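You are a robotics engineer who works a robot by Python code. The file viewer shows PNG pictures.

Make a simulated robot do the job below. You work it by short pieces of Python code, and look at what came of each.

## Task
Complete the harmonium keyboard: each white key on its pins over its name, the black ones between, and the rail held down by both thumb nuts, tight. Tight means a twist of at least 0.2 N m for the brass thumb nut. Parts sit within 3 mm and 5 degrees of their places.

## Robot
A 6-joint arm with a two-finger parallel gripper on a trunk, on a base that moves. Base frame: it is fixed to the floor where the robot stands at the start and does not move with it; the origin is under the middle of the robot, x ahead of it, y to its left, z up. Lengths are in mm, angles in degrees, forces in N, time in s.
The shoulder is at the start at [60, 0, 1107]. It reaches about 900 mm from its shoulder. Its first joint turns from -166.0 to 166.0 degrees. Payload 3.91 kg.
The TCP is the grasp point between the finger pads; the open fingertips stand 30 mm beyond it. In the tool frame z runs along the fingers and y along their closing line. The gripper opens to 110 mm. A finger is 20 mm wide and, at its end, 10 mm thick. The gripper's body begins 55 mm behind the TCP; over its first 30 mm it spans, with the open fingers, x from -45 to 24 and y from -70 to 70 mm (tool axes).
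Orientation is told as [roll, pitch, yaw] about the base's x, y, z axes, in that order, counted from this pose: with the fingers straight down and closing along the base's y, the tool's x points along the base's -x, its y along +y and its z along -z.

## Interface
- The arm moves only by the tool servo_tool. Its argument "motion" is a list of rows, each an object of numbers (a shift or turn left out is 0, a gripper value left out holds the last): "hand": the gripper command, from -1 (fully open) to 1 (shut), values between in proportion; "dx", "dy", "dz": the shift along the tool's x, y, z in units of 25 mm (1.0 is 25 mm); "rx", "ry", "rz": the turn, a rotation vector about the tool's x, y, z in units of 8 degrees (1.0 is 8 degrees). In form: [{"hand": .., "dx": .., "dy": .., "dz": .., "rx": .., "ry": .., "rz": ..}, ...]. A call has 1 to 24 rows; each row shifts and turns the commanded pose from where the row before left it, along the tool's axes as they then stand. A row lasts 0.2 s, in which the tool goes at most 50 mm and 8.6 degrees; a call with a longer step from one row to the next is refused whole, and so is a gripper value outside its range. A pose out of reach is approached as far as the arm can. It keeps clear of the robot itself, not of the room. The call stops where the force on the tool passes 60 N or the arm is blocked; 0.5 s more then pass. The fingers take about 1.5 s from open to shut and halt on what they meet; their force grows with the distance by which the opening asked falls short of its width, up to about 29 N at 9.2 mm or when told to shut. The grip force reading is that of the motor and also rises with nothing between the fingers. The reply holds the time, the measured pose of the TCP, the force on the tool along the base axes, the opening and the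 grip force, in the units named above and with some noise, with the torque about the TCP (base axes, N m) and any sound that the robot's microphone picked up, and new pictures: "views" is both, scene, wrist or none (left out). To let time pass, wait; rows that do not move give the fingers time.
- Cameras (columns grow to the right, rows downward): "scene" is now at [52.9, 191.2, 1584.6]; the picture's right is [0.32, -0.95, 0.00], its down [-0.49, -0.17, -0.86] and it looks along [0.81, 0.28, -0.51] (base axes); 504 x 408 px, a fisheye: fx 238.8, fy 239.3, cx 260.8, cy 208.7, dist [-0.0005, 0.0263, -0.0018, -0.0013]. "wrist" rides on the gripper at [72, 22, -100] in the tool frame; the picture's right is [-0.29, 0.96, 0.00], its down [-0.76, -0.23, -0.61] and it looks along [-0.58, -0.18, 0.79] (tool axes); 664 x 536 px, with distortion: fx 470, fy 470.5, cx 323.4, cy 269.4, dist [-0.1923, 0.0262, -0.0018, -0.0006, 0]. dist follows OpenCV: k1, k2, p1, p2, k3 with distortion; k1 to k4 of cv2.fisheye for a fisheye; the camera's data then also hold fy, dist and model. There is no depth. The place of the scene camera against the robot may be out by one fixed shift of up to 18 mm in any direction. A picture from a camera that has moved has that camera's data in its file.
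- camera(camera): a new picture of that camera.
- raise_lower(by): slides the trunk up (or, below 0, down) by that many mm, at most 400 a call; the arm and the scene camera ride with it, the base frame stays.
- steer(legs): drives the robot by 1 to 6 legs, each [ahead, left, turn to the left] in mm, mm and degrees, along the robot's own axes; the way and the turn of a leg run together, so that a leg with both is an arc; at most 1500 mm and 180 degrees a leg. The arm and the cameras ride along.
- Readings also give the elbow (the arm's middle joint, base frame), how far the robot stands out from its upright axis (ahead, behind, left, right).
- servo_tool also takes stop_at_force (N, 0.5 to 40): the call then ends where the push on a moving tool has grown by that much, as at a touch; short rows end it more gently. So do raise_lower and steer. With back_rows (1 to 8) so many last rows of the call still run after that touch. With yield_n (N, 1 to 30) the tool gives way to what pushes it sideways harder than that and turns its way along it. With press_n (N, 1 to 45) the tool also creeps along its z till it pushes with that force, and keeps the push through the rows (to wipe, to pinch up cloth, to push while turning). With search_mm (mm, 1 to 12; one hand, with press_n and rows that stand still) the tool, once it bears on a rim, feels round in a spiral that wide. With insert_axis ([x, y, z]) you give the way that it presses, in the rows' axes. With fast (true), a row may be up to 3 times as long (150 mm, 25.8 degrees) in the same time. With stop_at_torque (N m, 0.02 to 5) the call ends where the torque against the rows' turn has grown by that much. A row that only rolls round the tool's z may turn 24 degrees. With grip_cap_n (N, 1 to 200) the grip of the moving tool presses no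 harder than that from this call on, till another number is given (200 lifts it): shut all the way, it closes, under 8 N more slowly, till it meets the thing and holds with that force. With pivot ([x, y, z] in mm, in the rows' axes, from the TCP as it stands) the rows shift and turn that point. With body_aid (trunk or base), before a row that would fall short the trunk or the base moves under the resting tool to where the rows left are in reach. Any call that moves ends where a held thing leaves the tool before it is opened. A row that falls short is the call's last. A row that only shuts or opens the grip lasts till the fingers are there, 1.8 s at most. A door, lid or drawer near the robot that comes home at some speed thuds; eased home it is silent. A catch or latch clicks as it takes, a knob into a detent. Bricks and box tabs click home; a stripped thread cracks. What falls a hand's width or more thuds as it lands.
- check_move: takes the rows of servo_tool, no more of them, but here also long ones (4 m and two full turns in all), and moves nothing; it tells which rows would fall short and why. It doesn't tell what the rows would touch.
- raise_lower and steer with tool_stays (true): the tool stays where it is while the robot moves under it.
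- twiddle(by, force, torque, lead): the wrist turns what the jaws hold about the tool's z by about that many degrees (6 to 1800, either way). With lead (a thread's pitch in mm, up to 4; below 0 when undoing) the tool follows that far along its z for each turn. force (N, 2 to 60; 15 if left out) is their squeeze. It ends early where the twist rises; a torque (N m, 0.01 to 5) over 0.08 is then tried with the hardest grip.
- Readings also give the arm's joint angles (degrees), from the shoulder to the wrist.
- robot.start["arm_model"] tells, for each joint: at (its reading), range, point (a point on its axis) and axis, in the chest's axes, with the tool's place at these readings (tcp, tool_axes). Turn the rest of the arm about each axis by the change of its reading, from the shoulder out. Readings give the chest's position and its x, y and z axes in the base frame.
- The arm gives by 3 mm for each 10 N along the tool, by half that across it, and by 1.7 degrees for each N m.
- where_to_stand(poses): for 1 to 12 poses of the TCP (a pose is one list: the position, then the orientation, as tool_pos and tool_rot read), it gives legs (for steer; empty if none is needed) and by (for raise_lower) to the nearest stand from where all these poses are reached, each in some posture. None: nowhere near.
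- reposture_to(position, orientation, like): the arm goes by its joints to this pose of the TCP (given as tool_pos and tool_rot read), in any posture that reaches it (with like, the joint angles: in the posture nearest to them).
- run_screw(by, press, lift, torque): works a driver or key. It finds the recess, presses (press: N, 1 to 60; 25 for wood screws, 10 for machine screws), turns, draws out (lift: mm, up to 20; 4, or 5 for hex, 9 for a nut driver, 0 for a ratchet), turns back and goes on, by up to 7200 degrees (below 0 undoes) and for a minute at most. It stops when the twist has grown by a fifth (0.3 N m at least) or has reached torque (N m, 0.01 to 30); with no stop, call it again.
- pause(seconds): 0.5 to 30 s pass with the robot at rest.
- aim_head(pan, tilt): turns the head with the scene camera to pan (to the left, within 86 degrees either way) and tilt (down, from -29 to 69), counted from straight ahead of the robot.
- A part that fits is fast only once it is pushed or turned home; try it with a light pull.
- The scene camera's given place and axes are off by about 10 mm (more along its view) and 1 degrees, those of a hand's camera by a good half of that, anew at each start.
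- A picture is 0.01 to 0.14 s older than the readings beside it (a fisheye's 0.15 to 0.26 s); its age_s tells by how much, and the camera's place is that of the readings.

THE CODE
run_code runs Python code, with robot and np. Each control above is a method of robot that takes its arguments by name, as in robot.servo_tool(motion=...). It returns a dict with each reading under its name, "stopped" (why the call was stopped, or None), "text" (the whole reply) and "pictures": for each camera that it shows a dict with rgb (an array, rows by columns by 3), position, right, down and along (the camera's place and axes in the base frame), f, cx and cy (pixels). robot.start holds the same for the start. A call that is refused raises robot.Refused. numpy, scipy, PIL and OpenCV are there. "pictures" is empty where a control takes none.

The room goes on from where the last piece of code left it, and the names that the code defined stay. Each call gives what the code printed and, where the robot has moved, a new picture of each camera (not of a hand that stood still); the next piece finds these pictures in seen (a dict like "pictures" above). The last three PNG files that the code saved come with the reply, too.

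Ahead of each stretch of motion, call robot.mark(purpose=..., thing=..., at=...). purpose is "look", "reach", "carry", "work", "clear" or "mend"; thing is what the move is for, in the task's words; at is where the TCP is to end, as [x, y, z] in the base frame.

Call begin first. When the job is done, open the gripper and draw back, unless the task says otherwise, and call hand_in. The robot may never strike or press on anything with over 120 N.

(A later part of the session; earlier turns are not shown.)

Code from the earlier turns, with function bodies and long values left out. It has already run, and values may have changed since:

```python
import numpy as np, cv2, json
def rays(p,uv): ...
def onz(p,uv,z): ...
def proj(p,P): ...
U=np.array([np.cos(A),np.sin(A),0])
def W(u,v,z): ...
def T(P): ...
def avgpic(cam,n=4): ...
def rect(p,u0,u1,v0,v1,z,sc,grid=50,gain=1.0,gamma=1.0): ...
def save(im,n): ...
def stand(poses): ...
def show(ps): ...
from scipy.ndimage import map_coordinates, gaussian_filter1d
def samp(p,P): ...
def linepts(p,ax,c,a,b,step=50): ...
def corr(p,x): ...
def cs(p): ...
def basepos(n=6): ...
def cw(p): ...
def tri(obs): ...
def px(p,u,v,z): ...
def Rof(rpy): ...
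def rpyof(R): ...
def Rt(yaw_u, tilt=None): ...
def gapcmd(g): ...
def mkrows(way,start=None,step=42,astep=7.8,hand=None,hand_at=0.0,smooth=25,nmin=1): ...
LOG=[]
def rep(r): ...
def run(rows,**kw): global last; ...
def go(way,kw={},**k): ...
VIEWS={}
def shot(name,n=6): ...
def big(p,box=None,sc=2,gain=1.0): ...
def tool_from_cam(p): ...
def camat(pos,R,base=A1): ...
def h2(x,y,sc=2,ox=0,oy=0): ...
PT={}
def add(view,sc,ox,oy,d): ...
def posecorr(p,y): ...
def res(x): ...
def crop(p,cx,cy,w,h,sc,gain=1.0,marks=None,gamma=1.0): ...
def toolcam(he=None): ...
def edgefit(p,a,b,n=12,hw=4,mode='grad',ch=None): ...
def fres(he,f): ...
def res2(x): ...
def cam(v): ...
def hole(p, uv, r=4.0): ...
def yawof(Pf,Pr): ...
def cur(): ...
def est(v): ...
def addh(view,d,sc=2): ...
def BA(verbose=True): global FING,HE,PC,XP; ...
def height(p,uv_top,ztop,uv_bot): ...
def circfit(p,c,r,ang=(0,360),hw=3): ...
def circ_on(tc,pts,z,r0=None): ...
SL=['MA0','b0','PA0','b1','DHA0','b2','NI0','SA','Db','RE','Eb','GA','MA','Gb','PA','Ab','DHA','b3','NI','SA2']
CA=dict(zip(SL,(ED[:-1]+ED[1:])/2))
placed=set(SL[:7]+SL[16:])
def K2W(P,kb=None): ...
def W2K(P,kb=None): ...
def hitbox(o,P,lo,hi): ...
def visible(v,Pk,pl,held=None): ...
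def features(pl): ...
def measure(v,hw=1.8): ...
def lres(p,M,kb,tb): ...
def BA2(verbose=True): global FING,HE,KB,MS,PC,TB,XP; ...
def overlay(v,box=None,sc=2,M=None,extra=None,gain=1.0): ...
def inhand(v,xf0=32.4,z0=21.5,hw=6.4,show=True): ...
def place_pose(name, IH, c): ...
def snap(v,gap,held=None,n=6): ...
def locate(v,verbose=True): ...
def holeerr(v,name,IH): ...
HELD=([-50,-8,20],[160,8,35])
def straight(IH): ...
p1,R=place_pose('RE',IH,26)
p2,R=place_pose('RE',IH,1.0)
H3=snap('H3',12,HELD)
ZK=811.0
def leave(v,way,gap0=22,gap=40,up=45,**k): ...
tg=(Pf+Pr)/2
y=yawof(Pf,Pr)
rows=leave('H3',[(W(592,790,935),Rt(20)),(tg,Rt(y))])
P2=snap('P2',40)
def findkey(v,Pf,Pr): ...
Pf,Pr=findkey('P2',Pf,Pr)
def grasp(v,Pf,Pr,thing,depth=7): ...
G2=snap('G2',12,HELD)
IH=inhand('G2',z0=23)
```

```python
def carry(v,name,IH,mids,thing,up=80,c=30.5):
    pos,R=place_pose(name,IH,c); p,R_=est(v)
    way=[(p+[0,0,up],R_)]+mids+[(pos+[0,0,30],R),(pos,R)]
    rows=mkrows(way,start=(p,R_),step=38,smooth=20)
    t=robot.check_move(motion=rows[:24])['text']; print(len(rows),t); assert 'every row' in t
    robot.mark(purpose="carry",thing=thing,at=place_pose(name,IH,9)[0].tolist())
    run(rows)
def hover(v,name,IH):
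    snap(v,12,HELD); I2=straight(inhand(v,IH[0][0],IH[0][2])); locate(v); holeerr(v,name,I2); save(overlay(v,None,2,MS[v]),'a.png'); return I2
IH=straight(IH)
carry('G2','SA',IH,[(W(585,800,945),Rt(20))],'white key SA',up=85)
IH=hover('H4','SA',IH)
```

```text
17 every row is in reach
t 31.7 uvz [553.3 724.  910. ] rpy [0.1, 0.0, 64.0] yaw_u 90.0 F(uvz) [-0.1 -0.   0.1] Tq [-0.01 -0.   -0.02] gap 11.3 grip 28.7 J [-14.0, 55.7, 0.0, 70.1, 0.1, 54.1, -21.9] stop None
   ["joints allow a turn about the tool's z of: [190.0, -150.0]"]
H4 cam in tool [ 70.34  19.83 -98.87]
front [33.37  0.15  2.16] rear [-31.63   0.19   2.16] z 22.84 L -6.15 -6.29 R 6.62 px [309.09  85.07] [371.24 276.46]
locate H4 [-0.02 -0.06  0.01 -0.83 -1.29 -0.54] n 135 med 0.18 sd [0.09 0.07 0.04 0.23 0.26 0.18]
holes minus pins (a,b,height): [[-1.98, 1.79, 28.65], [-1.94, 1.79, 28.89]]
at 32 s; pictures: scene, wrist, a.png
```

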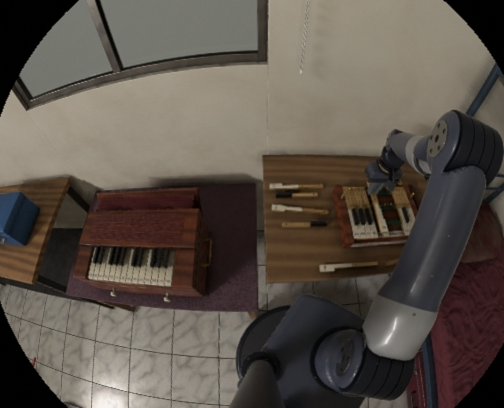

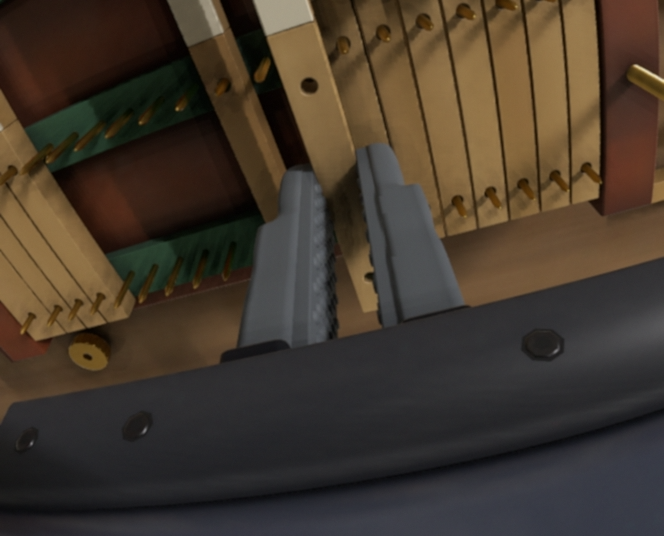

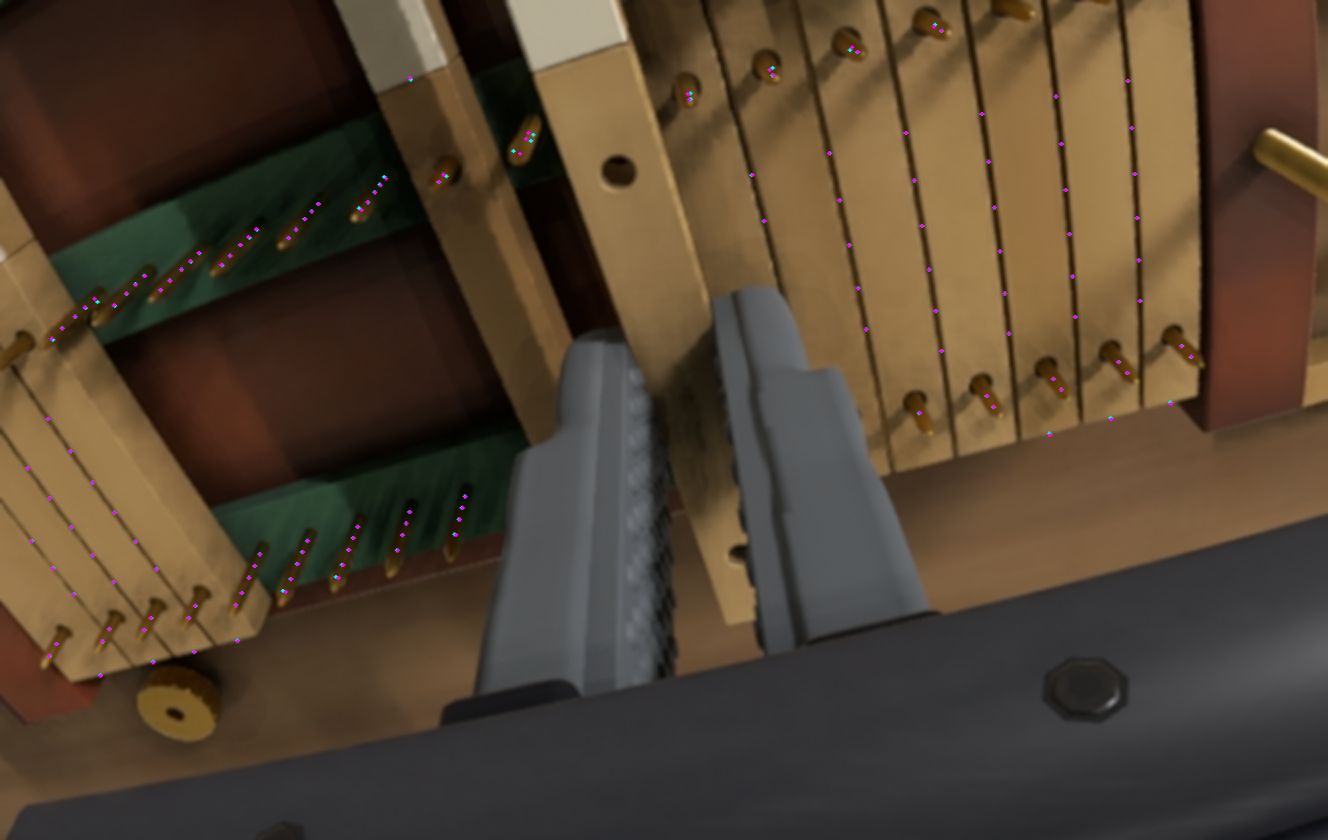

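```python
def lower(v,name,IH,c,c0=None,force=6,da=0.0):
    H=W2K([est(v)[0]+est(v)[1]@IH[0]])[0][2]
    st=est(v); rows=[]
    if c0 is not None:
        p1,R=place_pose(name,IH,c0); p1=p1+da*U; rows=mkrows([(p1,R)],start=st,nmin=2); st=(p1,R)
    p2,R=place_pose(name,IH,c); p2=p2+da*U
    rows+=mkrows([(p2,R)],start=st,step=5)
    return run(rows,stop_at_force=force)
lower('H4','SA',IH,15.5,c0=28.3)
snap('H5',12,HELD); locate('H5'); holeerr('H5','SA',IH); save(big(VIEWS['H5'],(200,0,520,330),3),'a.png')
```

```text
t 33.4 uvz [557.2 721.1 904.4] rpy [0.0, -0.1, 64.0] yaw_u 90.0 F(uvz) [ 0.1  0.5 -0.1] Tq [ 0.03 -0.03  0.02] gap 11.3 grip 28.7 J [-13.6, 56.1, 0.0, 70.7, 0.1, 53.2, -22.3] stop stopped in row 6: the force on the tool changed by as much as was asked; the commanded pose now lies on the row's line, as far along as the tool got
   ["joints allow a turn about the tool's z of: [190.0, -150.0]", "stopped in row 6: the force on the tool changed by as much as was asked; the commanded pose now lies on the row's line, as far along as the tool got"]
H5 cam in tool [ 71.35  21.86 -99.62]
locate H5 [ 0.02 -0.2   0.01  0.23 -0.9  -1.08] n 134 med 0.15 sd [0.09 0.07 0.03 0.23 0.25 0.19]
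holes minus pins (a,b,height): [[0.73, -1.57, 23.13], [0.94, -1.57, 23.35]]
at 33 s; pictures: scene, wrist, a.png
```

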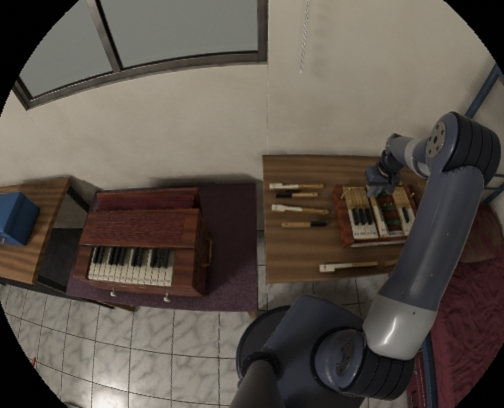

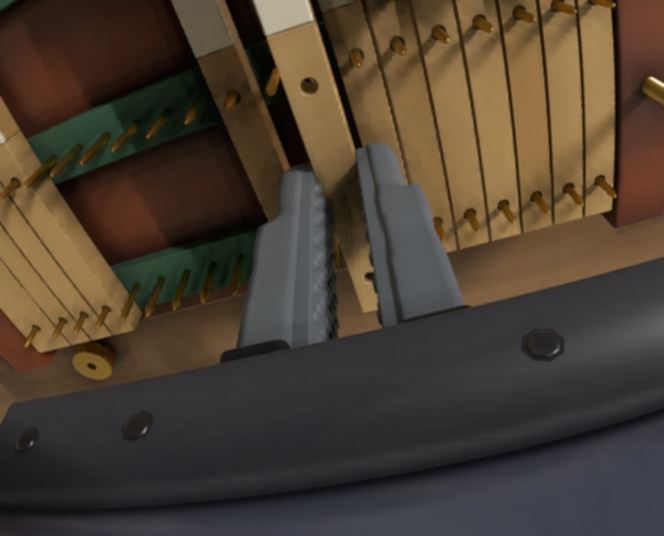

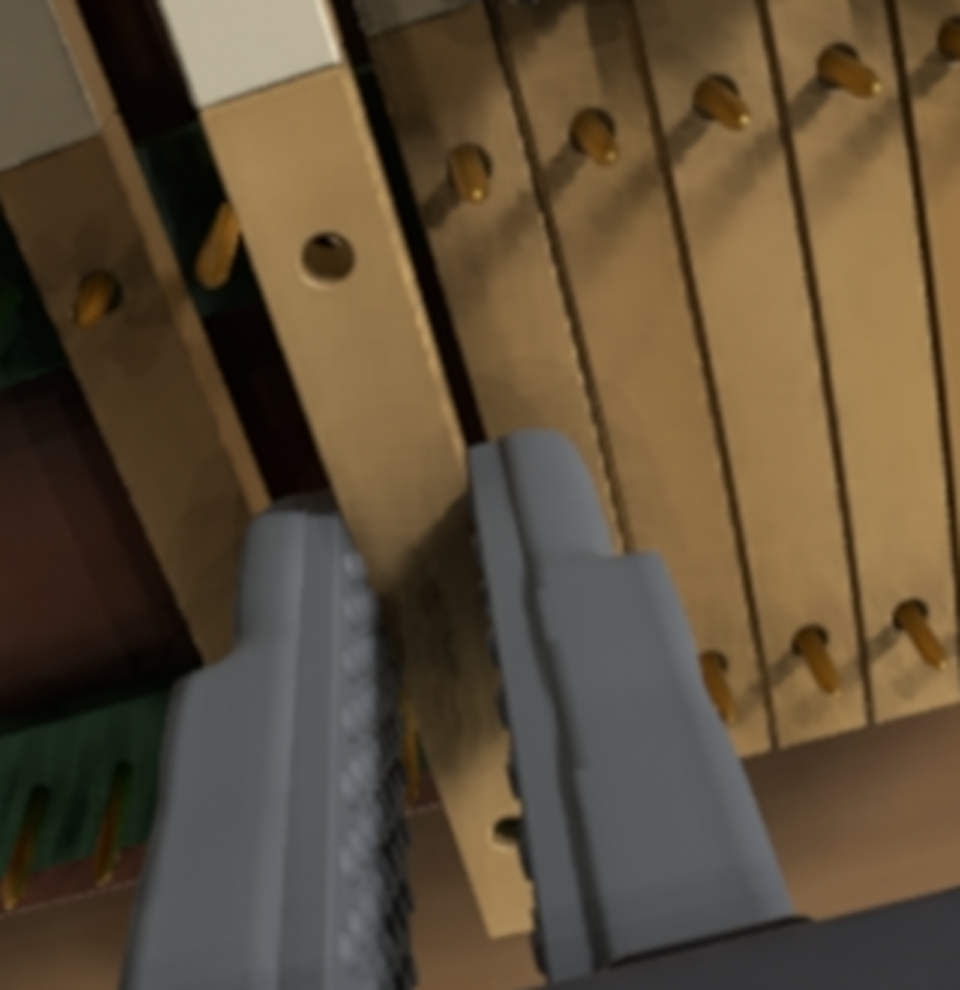

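```python
print(inhand('H5',IH[0][0],IH[0][2]))
ex=proj(cam('H5'),K2W([(CA[n],120,c) for n in SL[3:12] for c in (0,10,13)]))
save(overlay('H5',(220,20,420,130),7,None,ex,1.3),'a.png')
for r_ in LOG[-3:]: print(r_['text'],'\n')
```

```text
front [33.38  0.15  2.2 ] rear [-31.62   0.31   2.2 ] z 22.88 L -6.19 -6.3 R 6.72 px [309.08  85.13] [371.42 276.27]
(array([33.37926024,  0.15433905, 22.88435451]), array([-31.62054229,   0.31456247,  22.88435451]))
t: 27.9
tool_pos: [898.5, 484.0, 833.2]
tool_rot: [-0.1, -0.1, -31.3]
ft_force: [0.1, -0.5, -0.9]
mean force: [0.18, -0.09, 0.23]
wrist_torque: [-0.02, 0.01, 0.0]
finger_gap: 11.3
grasp_force: 29.1
joint angles: [-14.1, 79.9, 0.0, 33.2, -0.1, 66.9, 73.6]
elbow: [676.9, 279.9, 1200.3]
joints allow a turn about the tool's z of: [90.0, -240.0]
trunk travel left (down, up): [-547.0, 43.0]
robot x, y, heading: [358.9, 19.1, 28.3]
stands out: [752.0, 296.0, 296.0, 296.0]
chest position: [364.6, 18.2, 1106.2]
chest axes: [[0.8818, 0.4716, -0.0014], [-0.4716, 0.8818, -0.0009], [0.0008, 0.0014, 1.0]]
head pan, tilt: [34.9, 59.9] 

t: 31.7
tool_pos: [814.7, 408.2, 910.0]
tool_rot: [0.1, 0.0, 64.0]
ft_force: [-0.1, 0.0, 0.1]
wrist_torque: [-0.01, 0.0, -0.02]
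finger_gap: 11.3
grasp_force: 28.7
joint angles: [-14.0, 55.7, 0.0, 70.1, 0.1, 54.1, -21.9]
elbow: [625.6, 236.5, 1335.6]
joints allow a turn about the tool's z of: [190.0, -150.0]
trunk travel left (down, up): [-547.0, 43.0]
robot x, y, heading: [358.9, 19.2, 28.3]
stands out: [636.0, 296.0, 296.0, 296.0]
chest position: [364.5, 18.1, 1106.2]
chest axes: [[0.8818, 0.4716, -0.0012], [-0.4716, 0.8818, -0.0009], [0.0007, 0.0013, 1.0]]
head pan, tilt: [34.9, 59.9] 

t: 33.4
tool_pos: [816.9, 403.9, 904.4]
tool_rot: [0.0, -0.1, 64.0]
ft_force: [0.3, 0.4, -0.1]
wrist_torque: [0.01, -0.04, 0.02]
finger_gap: 11.3
grasp_force: 28.7
joint angles: [-13.6, 56.1, 0.0, 70.7, 0.1, 53.2, -22.3]
elbow: [629.4, 235.2, 1334.8]
joints allow a turn about the tool's z of: [190.0, -150.0]
trunk travel left (down, up): [-547.0, 43.0]
robot x, y, heading: [358.9, 19.2, 28.3]
stands out: [635.0, 296.0, 296.0, 296.0]
chest position: [364.4, 18.0, 1106.2]
chest axes: [[0.8818, 0.4716, -0.0011], [-0.4717, 0.8818, -0.0008], [0.0006, 0.0012, 1.0]]
head pan, tilt: [34.9, 59.9]
stopped in row 6: the force on the tool changed by as much as was asked; the commanded pose now lies on the row's line, as far along as the tool got
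at 33 s; pictures: a.png
```

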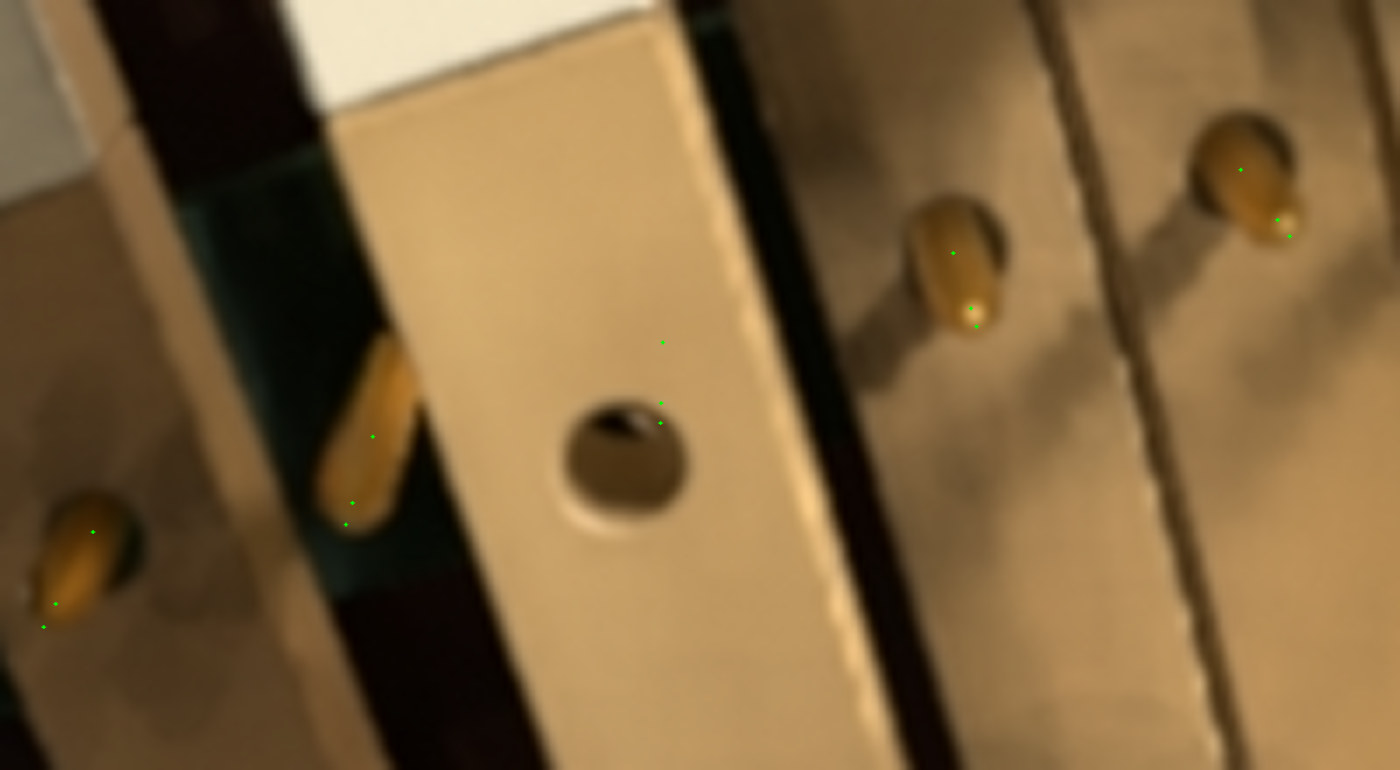

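```python
robot.mark(purpose="carry",thing="white key SA",at=place_pose('SA',IH,9)[0].tolist())
lower('H5','SA',IH,15.0,c0=23.6,force=8)
snap('H6',12,HELD); locate('H6'); holeerr('H6','SA',IH); save(big(VIEWS['H6'],(200,0,520,330),3),'a.png')
```

```text
t 34.5 uvz [556.5 723.6 892.8] rpy [0.1, 0.5, 63.9] yaw_u 89.9 F(uvz) [-0.2 -0.1  0. ] Tq [ 0.02 -0.   -0.02] gap 11.3 grip 28.9 J [-13.9, 57.5, 0.0, 69.7, -0.1, 53.2, -21.8] stop None
   ["joints allow a turn about the tool's z of: [190.0, -150.0]"]
H6 cam in tool [  71.28   21.14 -100.65]
locate H6 [-0.03 -0.13  0.   -0.66 -1.07 -0.2 ] n 132 med 0.15 sd [0.09 0.07 0.03 0.21 0.23 0.18]
holes minus pins (a,b,height): [[-0.04, 0.36, 13.82], [0.16, 0.36, 13.44]]
at 35 s; pictures: scene, wrist, a.png
```

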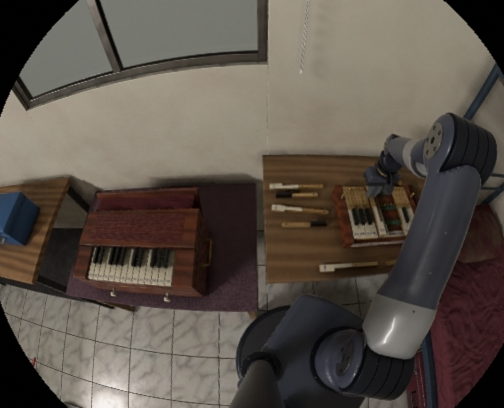

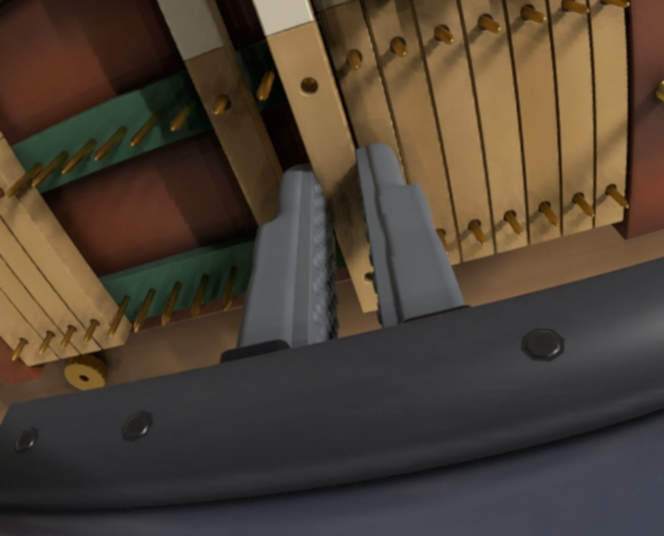

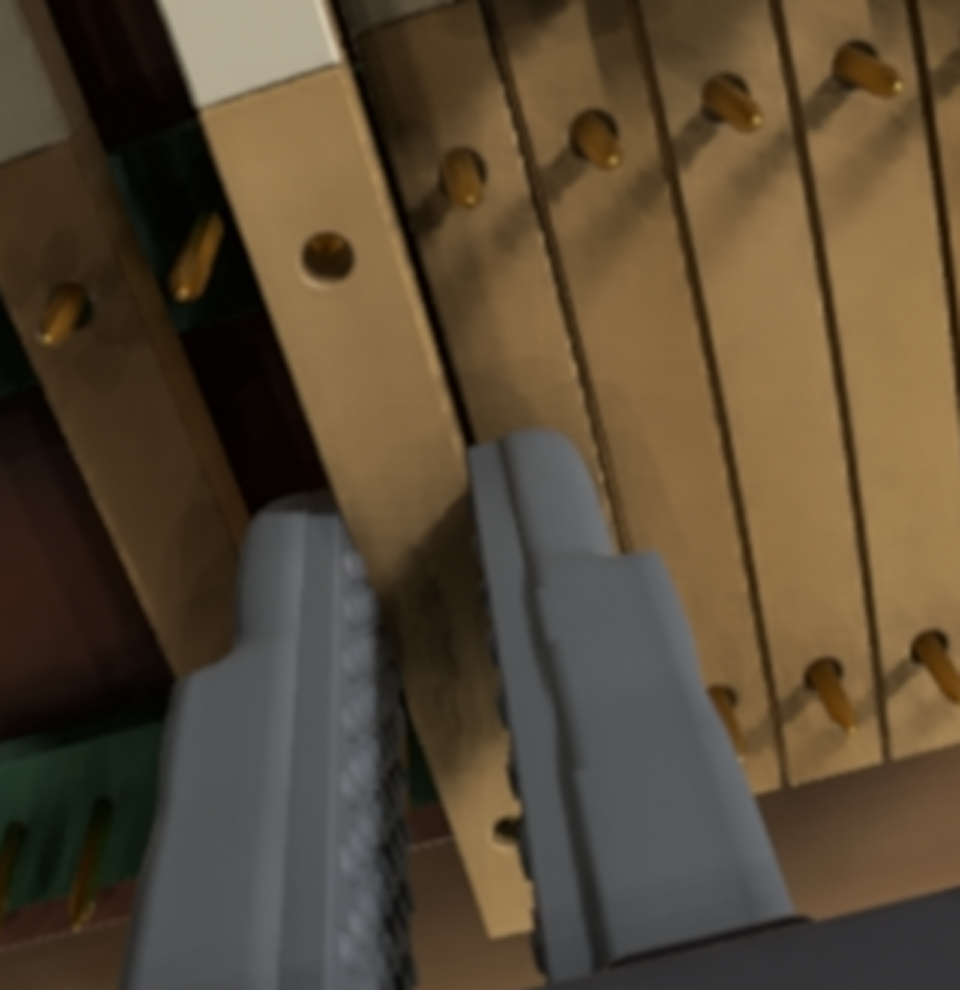

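```python
lower('H6','SA',IH,8.6,force=5)
snap('H7',12,HELD); locate('H7'); holeerr('H7','SA',IH); print(inhand('H7',IH[0][0],IH[0][2])); save(big(VIEWS['H7'],(200,0,520,330),3),'a.png')
Sx=avgpic('scene',6); save(rect(cs(Sx),430,780,540,800,857,3,grid=0,gain=1.3),'b.png')
```

```text
t 35.3 uvz [556.  723.3 889.4] rpy [0.2, 0.0, 64.4] yaw_u 90.4 F(uvz) [-1.3  0.5 -0.6] Tq [ 0.05  0.04 -0.01] gap 11.3 grip 29.0 J [-13.7, 57.8, 0.0, 70.2, 0.1, 52.0, -22.6] stop None
   ["joints allow a turn about the tool's z of: [190.0, -150.0]"]
H7 cam in tool [  72.07   20.71 -101.13]
locate H7 [ 0.02  0.01 -0.05 -0.12 -0.82 -1.62] n 125 med 0.15 sd [0.09 0.06 0.03 0.18 0.22 0.17]
holes minus pins (a,b,height): [[0.62, -0.02, 9.22], [0.2, -0.03, 9.4]]
front [33.38  0.14  2.25] rear [-31.62   0.05   2.25] z 22.69 L -6.19 -6.31 R 6.66 px [308.17  86.19] [370.49 276.83]
(array([33.37851938,  0.13555629, 22.68854112]), array([-31.62142394,   0.04971369,  22.68854112]))
at 35 s; pictures: scene, wrist, a.png, b.png
```

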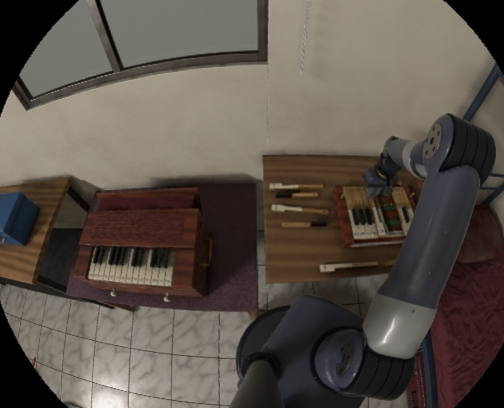

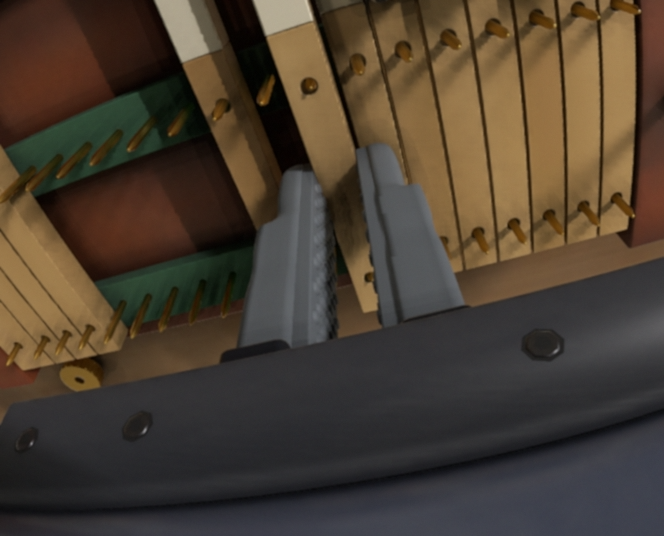

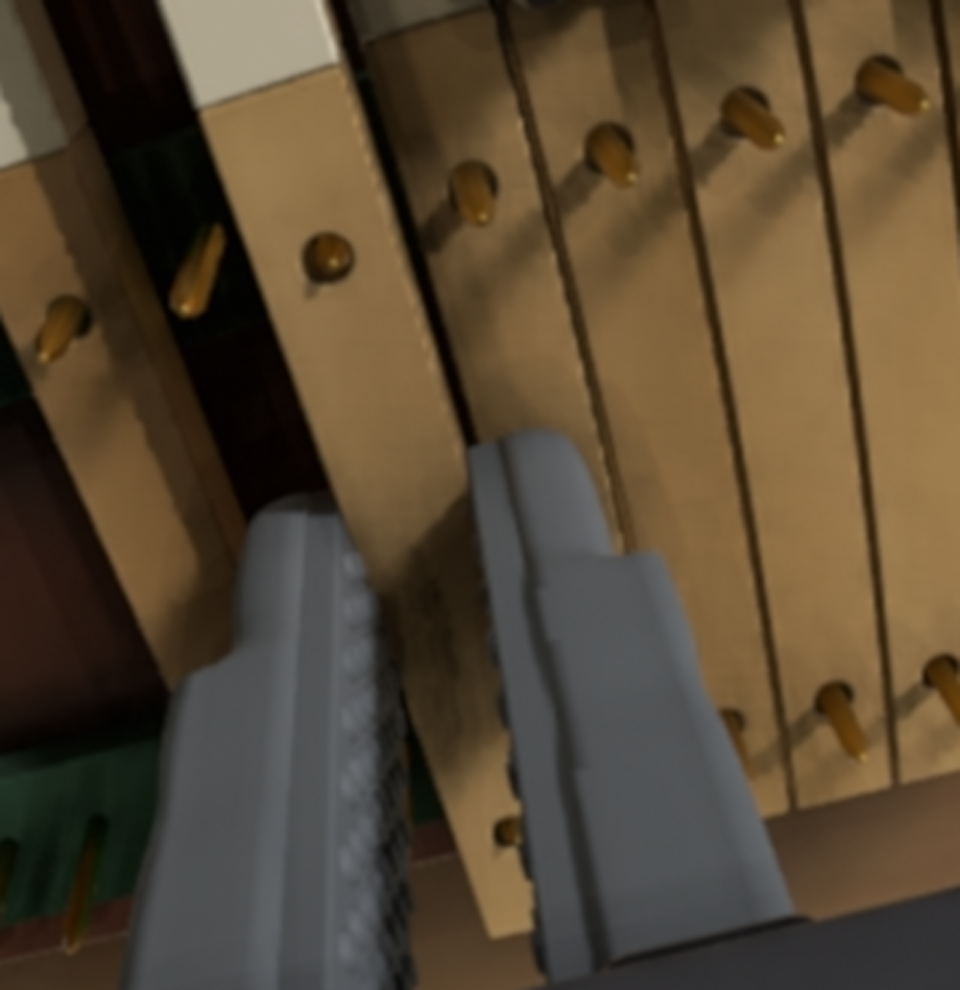

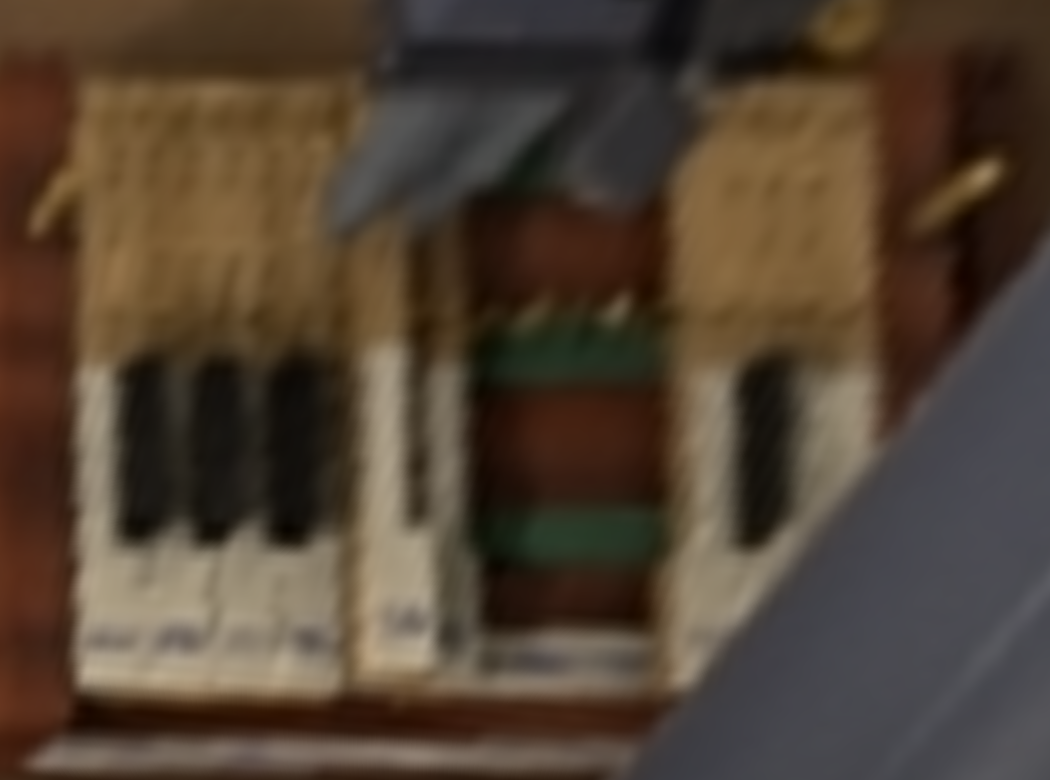

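```python
def release(v,name,thing,up=42,gap0=24):
    p,R=est(v)
    robot.mark(purpose="clear",thing=thing,at=(p+[0,0,up]).tolist())
    run([{'hand':gapcmd(gap0)}]+mkrows([(p+[0,0,up],R)],start=(p,R),step=25))
    placed.add(name)
release('H7','SA','white key SA')
snap('L2',24); locate('L2'); save(overlay('L2',None,2,MS['L2']),'a.png')
Sx=avgpic('scene',6); save(rect(cs(Sx),430,780,540,800,857,3,grid=0,gain=1.3),'b.png')
```

```text
t 36.6 uvz [557.4 722.6 933.1] rpy [0.2, 0.0, 64.4] yaw_u 90.4 F(uvz) [0.5 1.  0. ] Tq [-0.03 -0.    0.01] gap 24.1 grip 0.0 J [-13.8, 53.3, 0.0, 70.0, 0.1, 56.7, -22.6] stop None
   ["joints allow a turn about the tool's z of: [190.0, -150.0]"]
L2 cam in tool [  70.47   22.92 -100.02]
locate L2 [-0.03 -0.21 -0.04  0.12 -1.77 -1.05] n 158 med 0.15 sd [0.1  0.08 0.04 0.28 0.3  0.2 ]
at 37 s; pictures: scene, wrist, a.png, b.png
```

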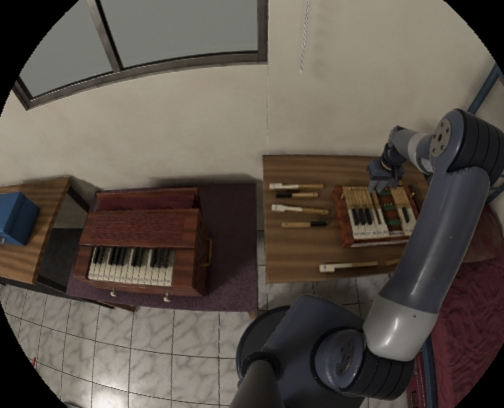

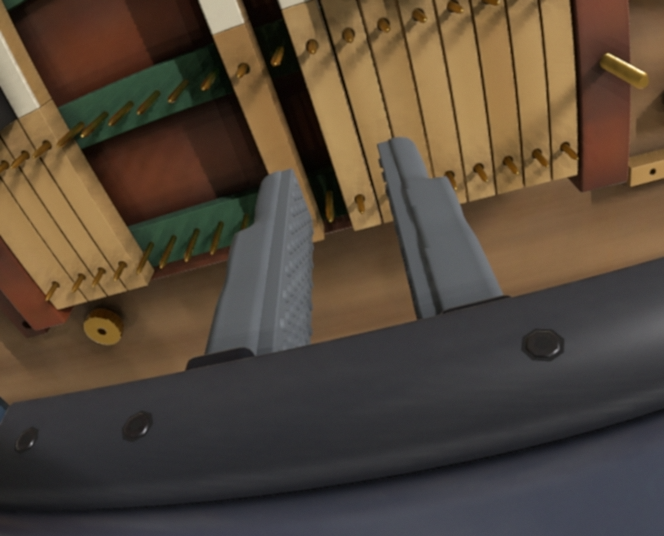

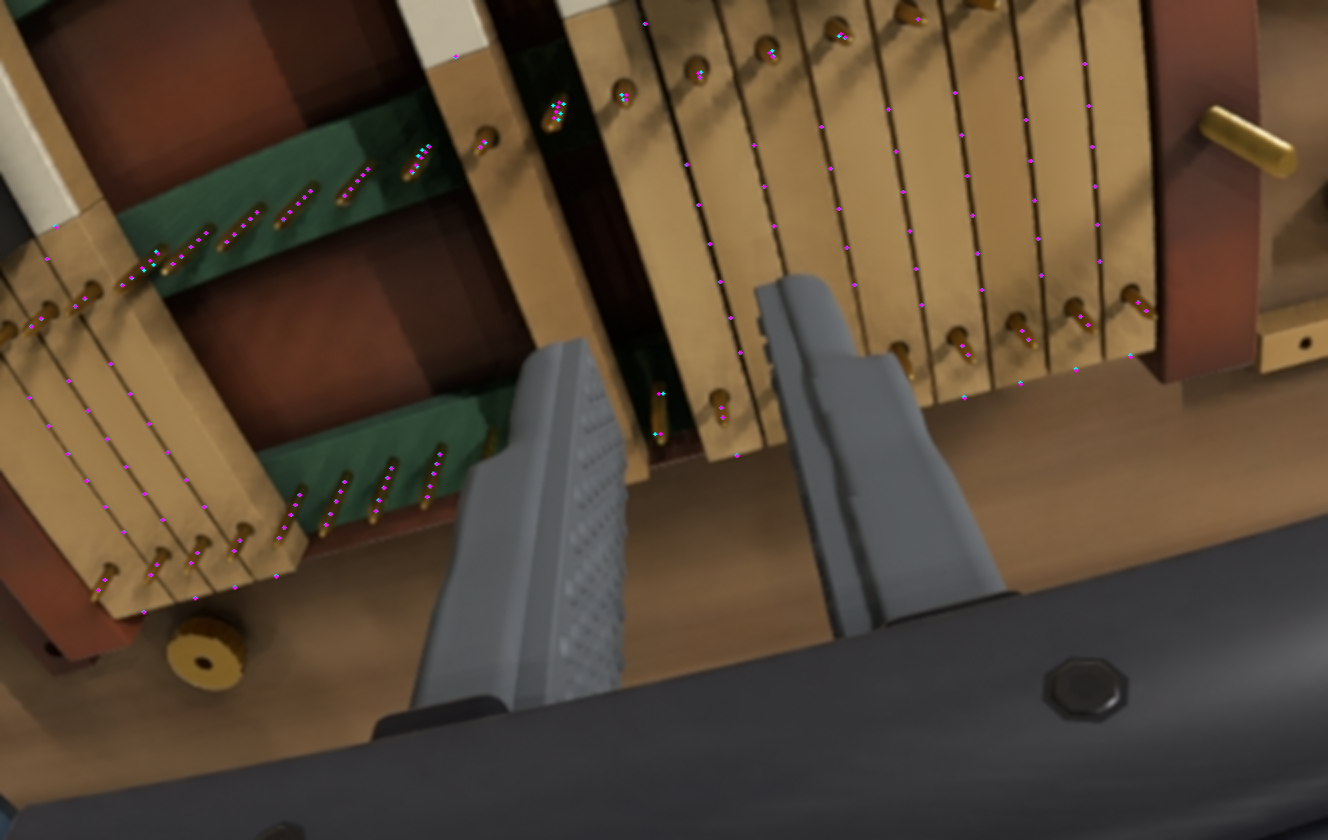

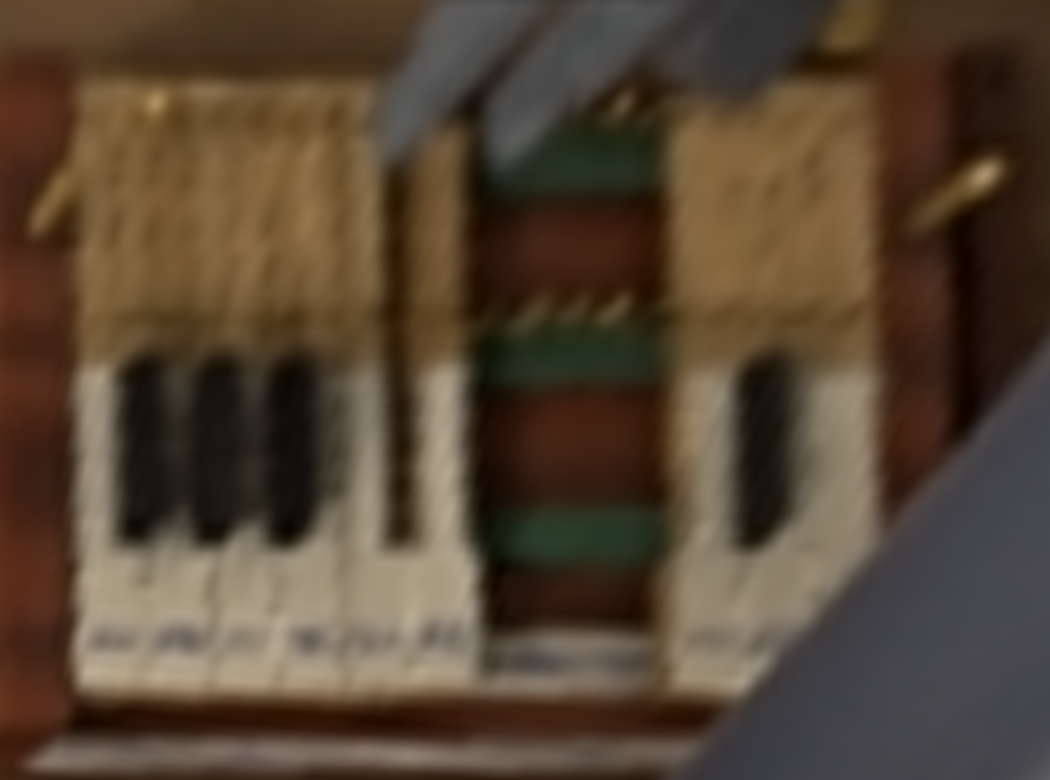

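```python
Pr=onz(cam('L2'),hole(VIEWS['L2'],h2(1305,343),4.5)[0],811)[0]; print(T(Pr))
Pf=Pr-65*W(np.cos(np.radians(1.5)),np.sin(np.radians(1.5)),0)
def approach(v,Pf,Pr,mids,thing,z=888):
    tg=(Pf+Pr)/2; tg[2]=z; y=yawof(Pf,Pr)
    rows=mkrows(mids+[(tg,Rt(y))],start=est(v),hand=gapcmd(40),hand_at=0.2,smooth=20)
    t=robot.check_move(motion=rows[:24])['text']; print(len(rows),t); assert 'every row' in t
    robot.mark(purpose="reach",thing=thing,at=[tg[0],tg[1],834])
    run(rows)
approach('L2',Pf,Pr,[(W(420,795,942),Rt(20))],'white key GA')
snap('P3',40); save(big(VIEWS['P3']),'a.png'); Pf,Pr=findkey('P3',Pf,Pr)
```

```text
[392.66633082 808.69449283 811.        ]
13 every row is in reach
t 39.6 uvz [358.3 808.8 887.7] rpy [-0.2, -0.4, -24.6] yaw_u 1.4 F(uvz) [-0.  -0.9 -0.1] Tq [-0.02 -0.01  0.03] gap 40.2 grip 0.0 J [-35.5, 63.8, 0.0, 57.6, -0.4, 58.6, 88.4] stop None
   ["joints allow a turn about the tool's z of: [80.0, -260.0]"]
P3 cam in tool [ 70.54  20.71 -99.37]
holes [327.4 806.8 810.8] [392.4 808.  810.8] radii 2.09 2.01 yaw 1.08 moved [-0.2 -0.2 -0.2] [-0.2 -0.7 -0.2]
at 40 s; pictures: scene, wrist, a.png
```

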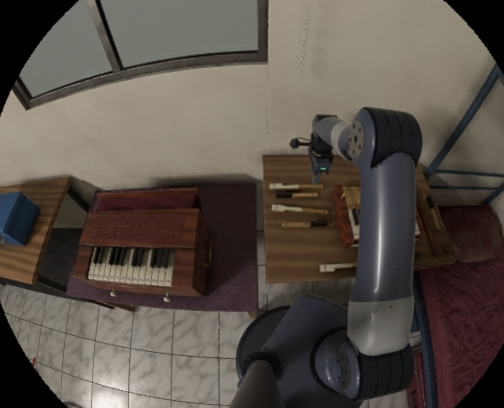

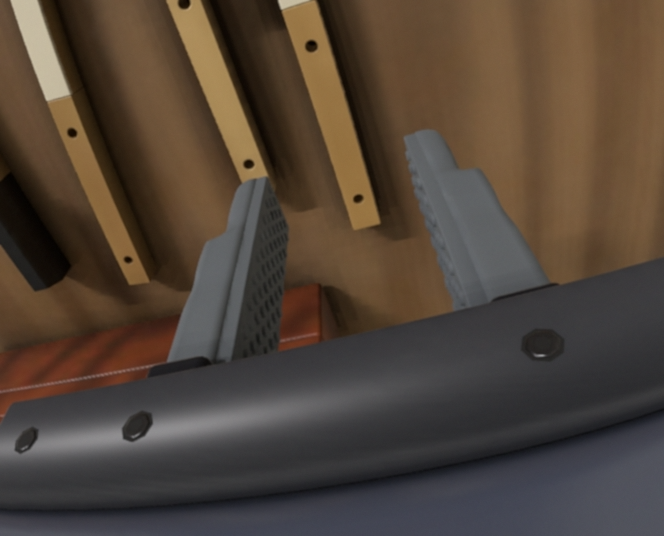

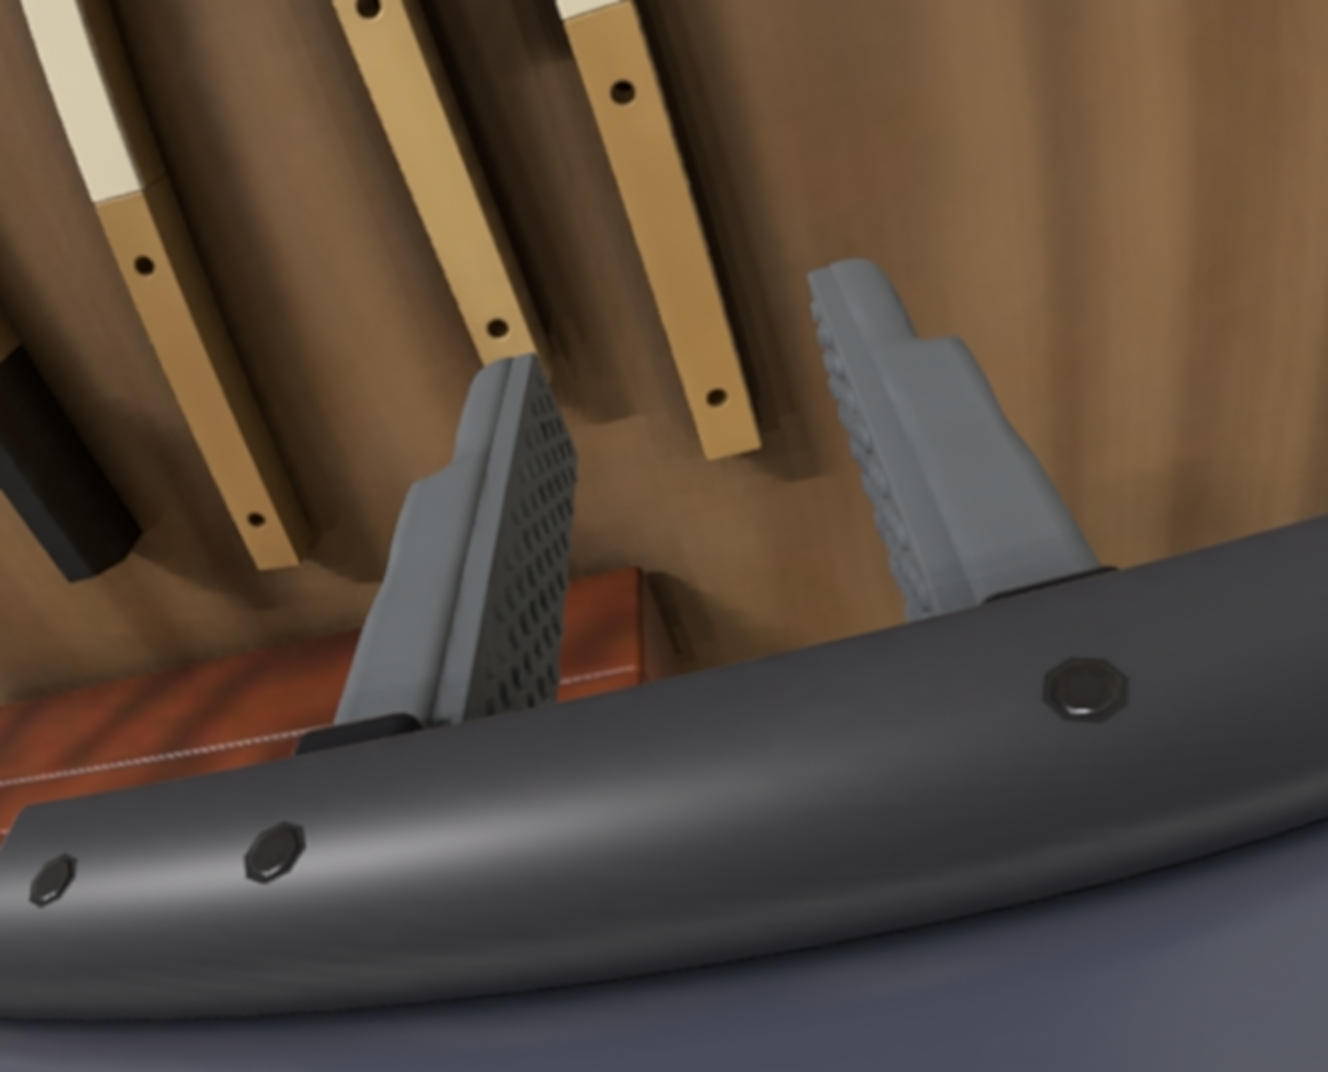

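```python
LOOSE={}
LOOSE['bk1']=onz(cam('P3'),[h2(368,7),h2(497,328)],811); LOOSE['PA']=onz(cam('P3'),[h2(144,265),h2(256,519)],811)
LOOSE['bk2']=onz(cam('B2'),[PT['bk2f']['B2'],PT['bk2r']['B2']],810.5)
for k,v in LOOSE.items(): print(k,T(v).round(1).tolist(),np.linalg.norm(v[0]-v[1]).round(1),round(yawof(*v),1))
grasp('P3',Pf,Pr,'white key GA')
snap('G3',12,HELD); IH=straight(inhand('G3',z0=23)); save(big(VIEWS['G3'],(200,0,520,330),3),'a.png')
```

```text
bk1 [[299.7, 769.2, 811.0], [364.5, 769.4, 811.0]] 64.7 0.2
PA [[328.7, 705.1, 811.0], [393.0, 696.4, 811.0]] 64.8 -7.7
bk2 [[320.4, 652.0, 810.5], [255.5, 653.3, 810.5]] 64.9 178.8
t 41.5 uvz [358.5 808.4 833.4] rpy [-0.3, 0.5, -24.8] yaw_u 1.2 F(uvz) [-0.5 -0.4  0.7] Tq [0.   0.   0.01] gap 11.1 grip 28.8 J [-35.2, 69.7, 0.0, 56.4, 0.7, 54.1, 87.8] stop None
   ['mean force: [-0.09, -0.26, 0.06]', "joints allow a turn about the tool's z of: [80.0, -260.0]"]
G3 cam in tool [  71.49   22.59 -100.6 ]
front [32.38 -0.22  2.13] rear [-32.62  -0.06   2.13] z 21.32 L -6.15 -6.31 R 6.24 px [308.59  90.85] [371.57 281.76]
at 42 s; pictures: scene, wrist, a.png
```

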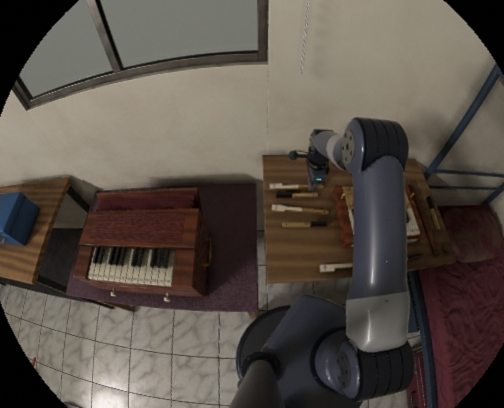

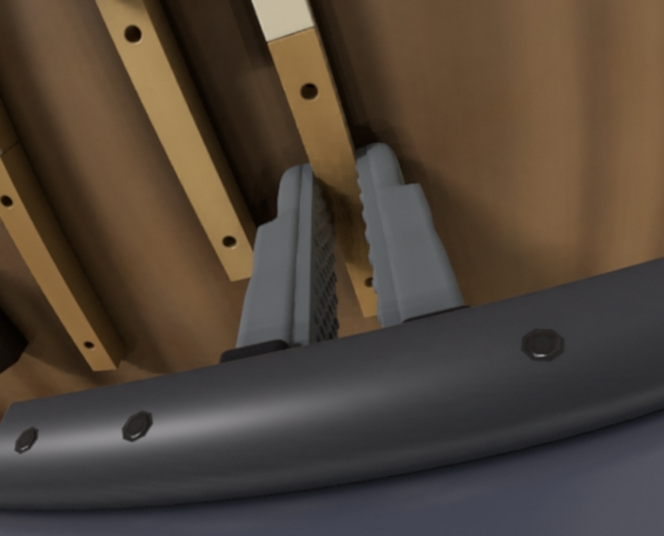

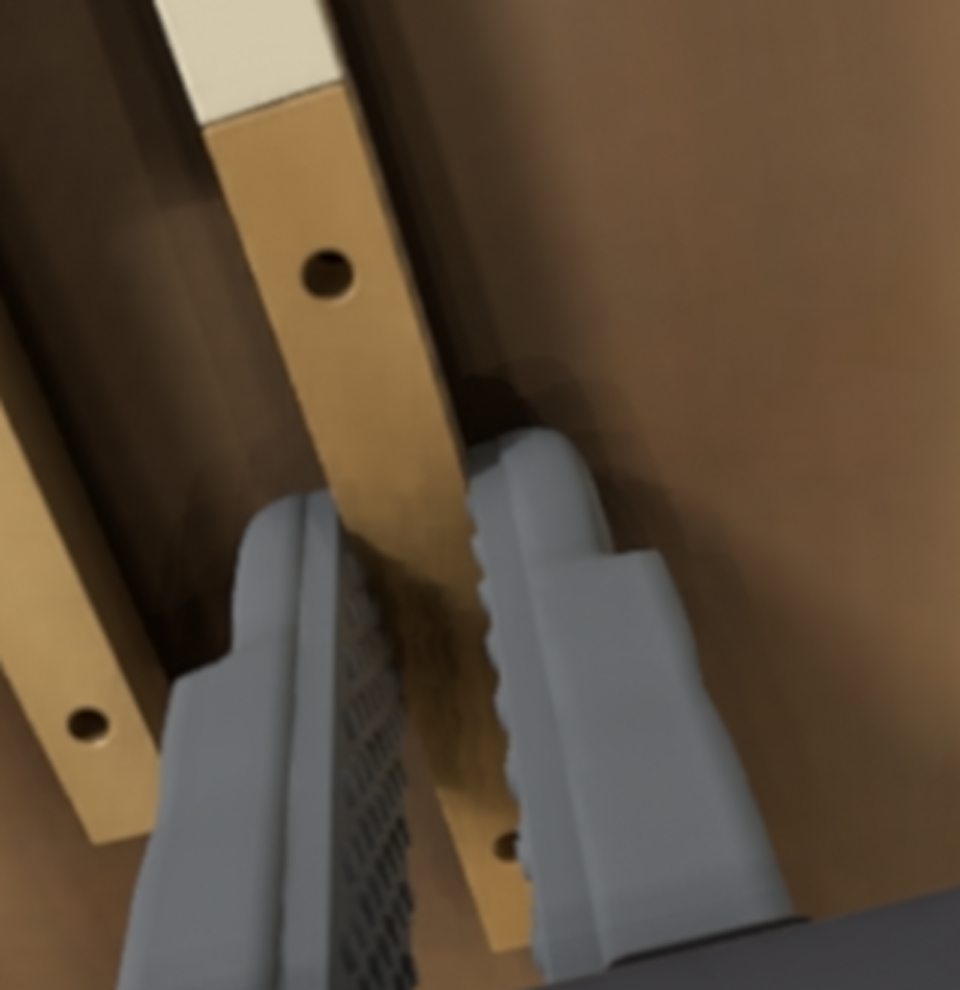

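```python
VN=['W1','W2','A1','B1','B2','H1','H2','H4','H6','L2']; KV=['W1','W2','A1','B1','H1','H2','H4','H6','L2']
BA2()
IH=straight(inhand('G3',z0=23))
def carry(v,name,IH,mids,thing,up=80,c=29.5):
    pos,R=place_pose(name,IH,c); p,R_=est(v)
    way=[(p+[0,0,up],R_)]+mids+[(pos+[0,0,30],R),(pos,R)]
    rows=mkrows(way,start=(p,R_),step=38,smooth=20)+[{},{}]
    t=robot.check_move(motion=rows[:24])['text']; print(len(rows),t); assert 'every row' in t
    robot.mark(purpose="carry",thing=thing,at=place_pose(name,IH,9)[0].tolist())
    run(rows)
carry('G3','GA',IH,[(W(420,785,948),Rt(20))],'white key GA',up=85)
IH=hover('H8','GA',IH)
```

```text
HE [-0.22  0.15  0.72 -6.78  6.31  7.34] [ 9.82 55.94 29.96] cost 471 [ 64.9  12.8 -98. ] KB [ 4.6234e+02  5.7028e+02  8.5758e+02 -4.0000e-02] [-0.14 -0.3  -0.39]
{'W1': [0.08, 0.06, -0.02, -0.18, 0.77, -0.08], 'W2': [-0.01, 0.01, 0.09, 0.1, -0.16, 0.84], 'A1': [-0.11, -0.02, -0.01, -0.17, 1.25, -0.18], 'B1': [0.05, -0.01, 0.02, 0.53, 1.03, 1.42], 'B2': [0.0, -0.0, 0.0, 0.06, 0.07, -0.04], 'H1': [-0.05, -0.05, -0.02, 0.18, -0.27, -0.86], 'H2': [0.03, -0.06, -0.01, 0.2, -0.43, -0.27], 'H4': [-0.02, 0.0, 0.04, -0.57, -0.43, 0.02], 'H6': [-0.02, -0.09, 0.02, -0.46, -0.2, 0.31], 'L2': [-0.05, -0.17, -0.03, 0.26, -0.79, -0.53]}
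{'bk4f': [875.1, 681.9, 813.0], 'stud_b': [737.3, 720.4, 859.7], 'stud_t': [738.4, 722.2, 885.2], 'REfr': [409.8, 548.8, 814.3], 'railh1': [817.4, 514.9, 814.2], 'nut1': [876.6, 521.3, 814.4], 'bk3f': [662.2, 500.2, 812.6], 'REhf': [288.1, 556.0, 810.3], 'REhr': [223.4, 565.5, 810.2], 'bk2f': [320.2, 653.3, 810.1]}
W1 26 0.06
W2 45 0.23
A1 184 0.2
B1 82 0.12
H1 139 0.1
H2 140 0.11
H4 136 0.18
H6 132 0.14
L2 162 0.15
front [32.45 -0.21  2.13] rear [-32.55  -0.05   2.13] z 21.15 L -6.14 -6.3 R 6.23 px [308.59  90.85] [371.61 281.78]
18 every row is in reach
t 45.2 uvz [609.3 720.8 907.7] rpy [0.0, 0.0, 64.1] yaw_u 90.1 F(uvz) [-0.6 -0.2 -1. ] Tq [-0.   -0.02  0.  ] gap 11.1 grip 28.9 J [-8.7, 58.3, 0.0, 65.0, 0.2, 56.7, -27.3] stop None
   ['mean force: [0.18, 0.26, -0.58]', "joints allow a turn about the tool's z of: [200.0, -140.0]"]
H8 cam in tool [  69.52   21.38 -100.6 ]
front [32.4   0.15  2.17] rear [-32.6    0.27   2.17] z 21.15 L -6.0 -6.14 R 6.74 px [310.35  90.7 ] [372.54 281.66]
locate H8 [-0.08 -0.12 -0.05 -1.36 -1.21 -0.22] n 119 med 0.16 sd [0.1  0.08 0.04 0.26 0.29 0.15]
holes minus pins (a,b,height): [[-0.52, -0.66, 29.48], [-0.41, -0.66, 29.72]]
at 45 s; pictures: scene, wrist, a.png
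```

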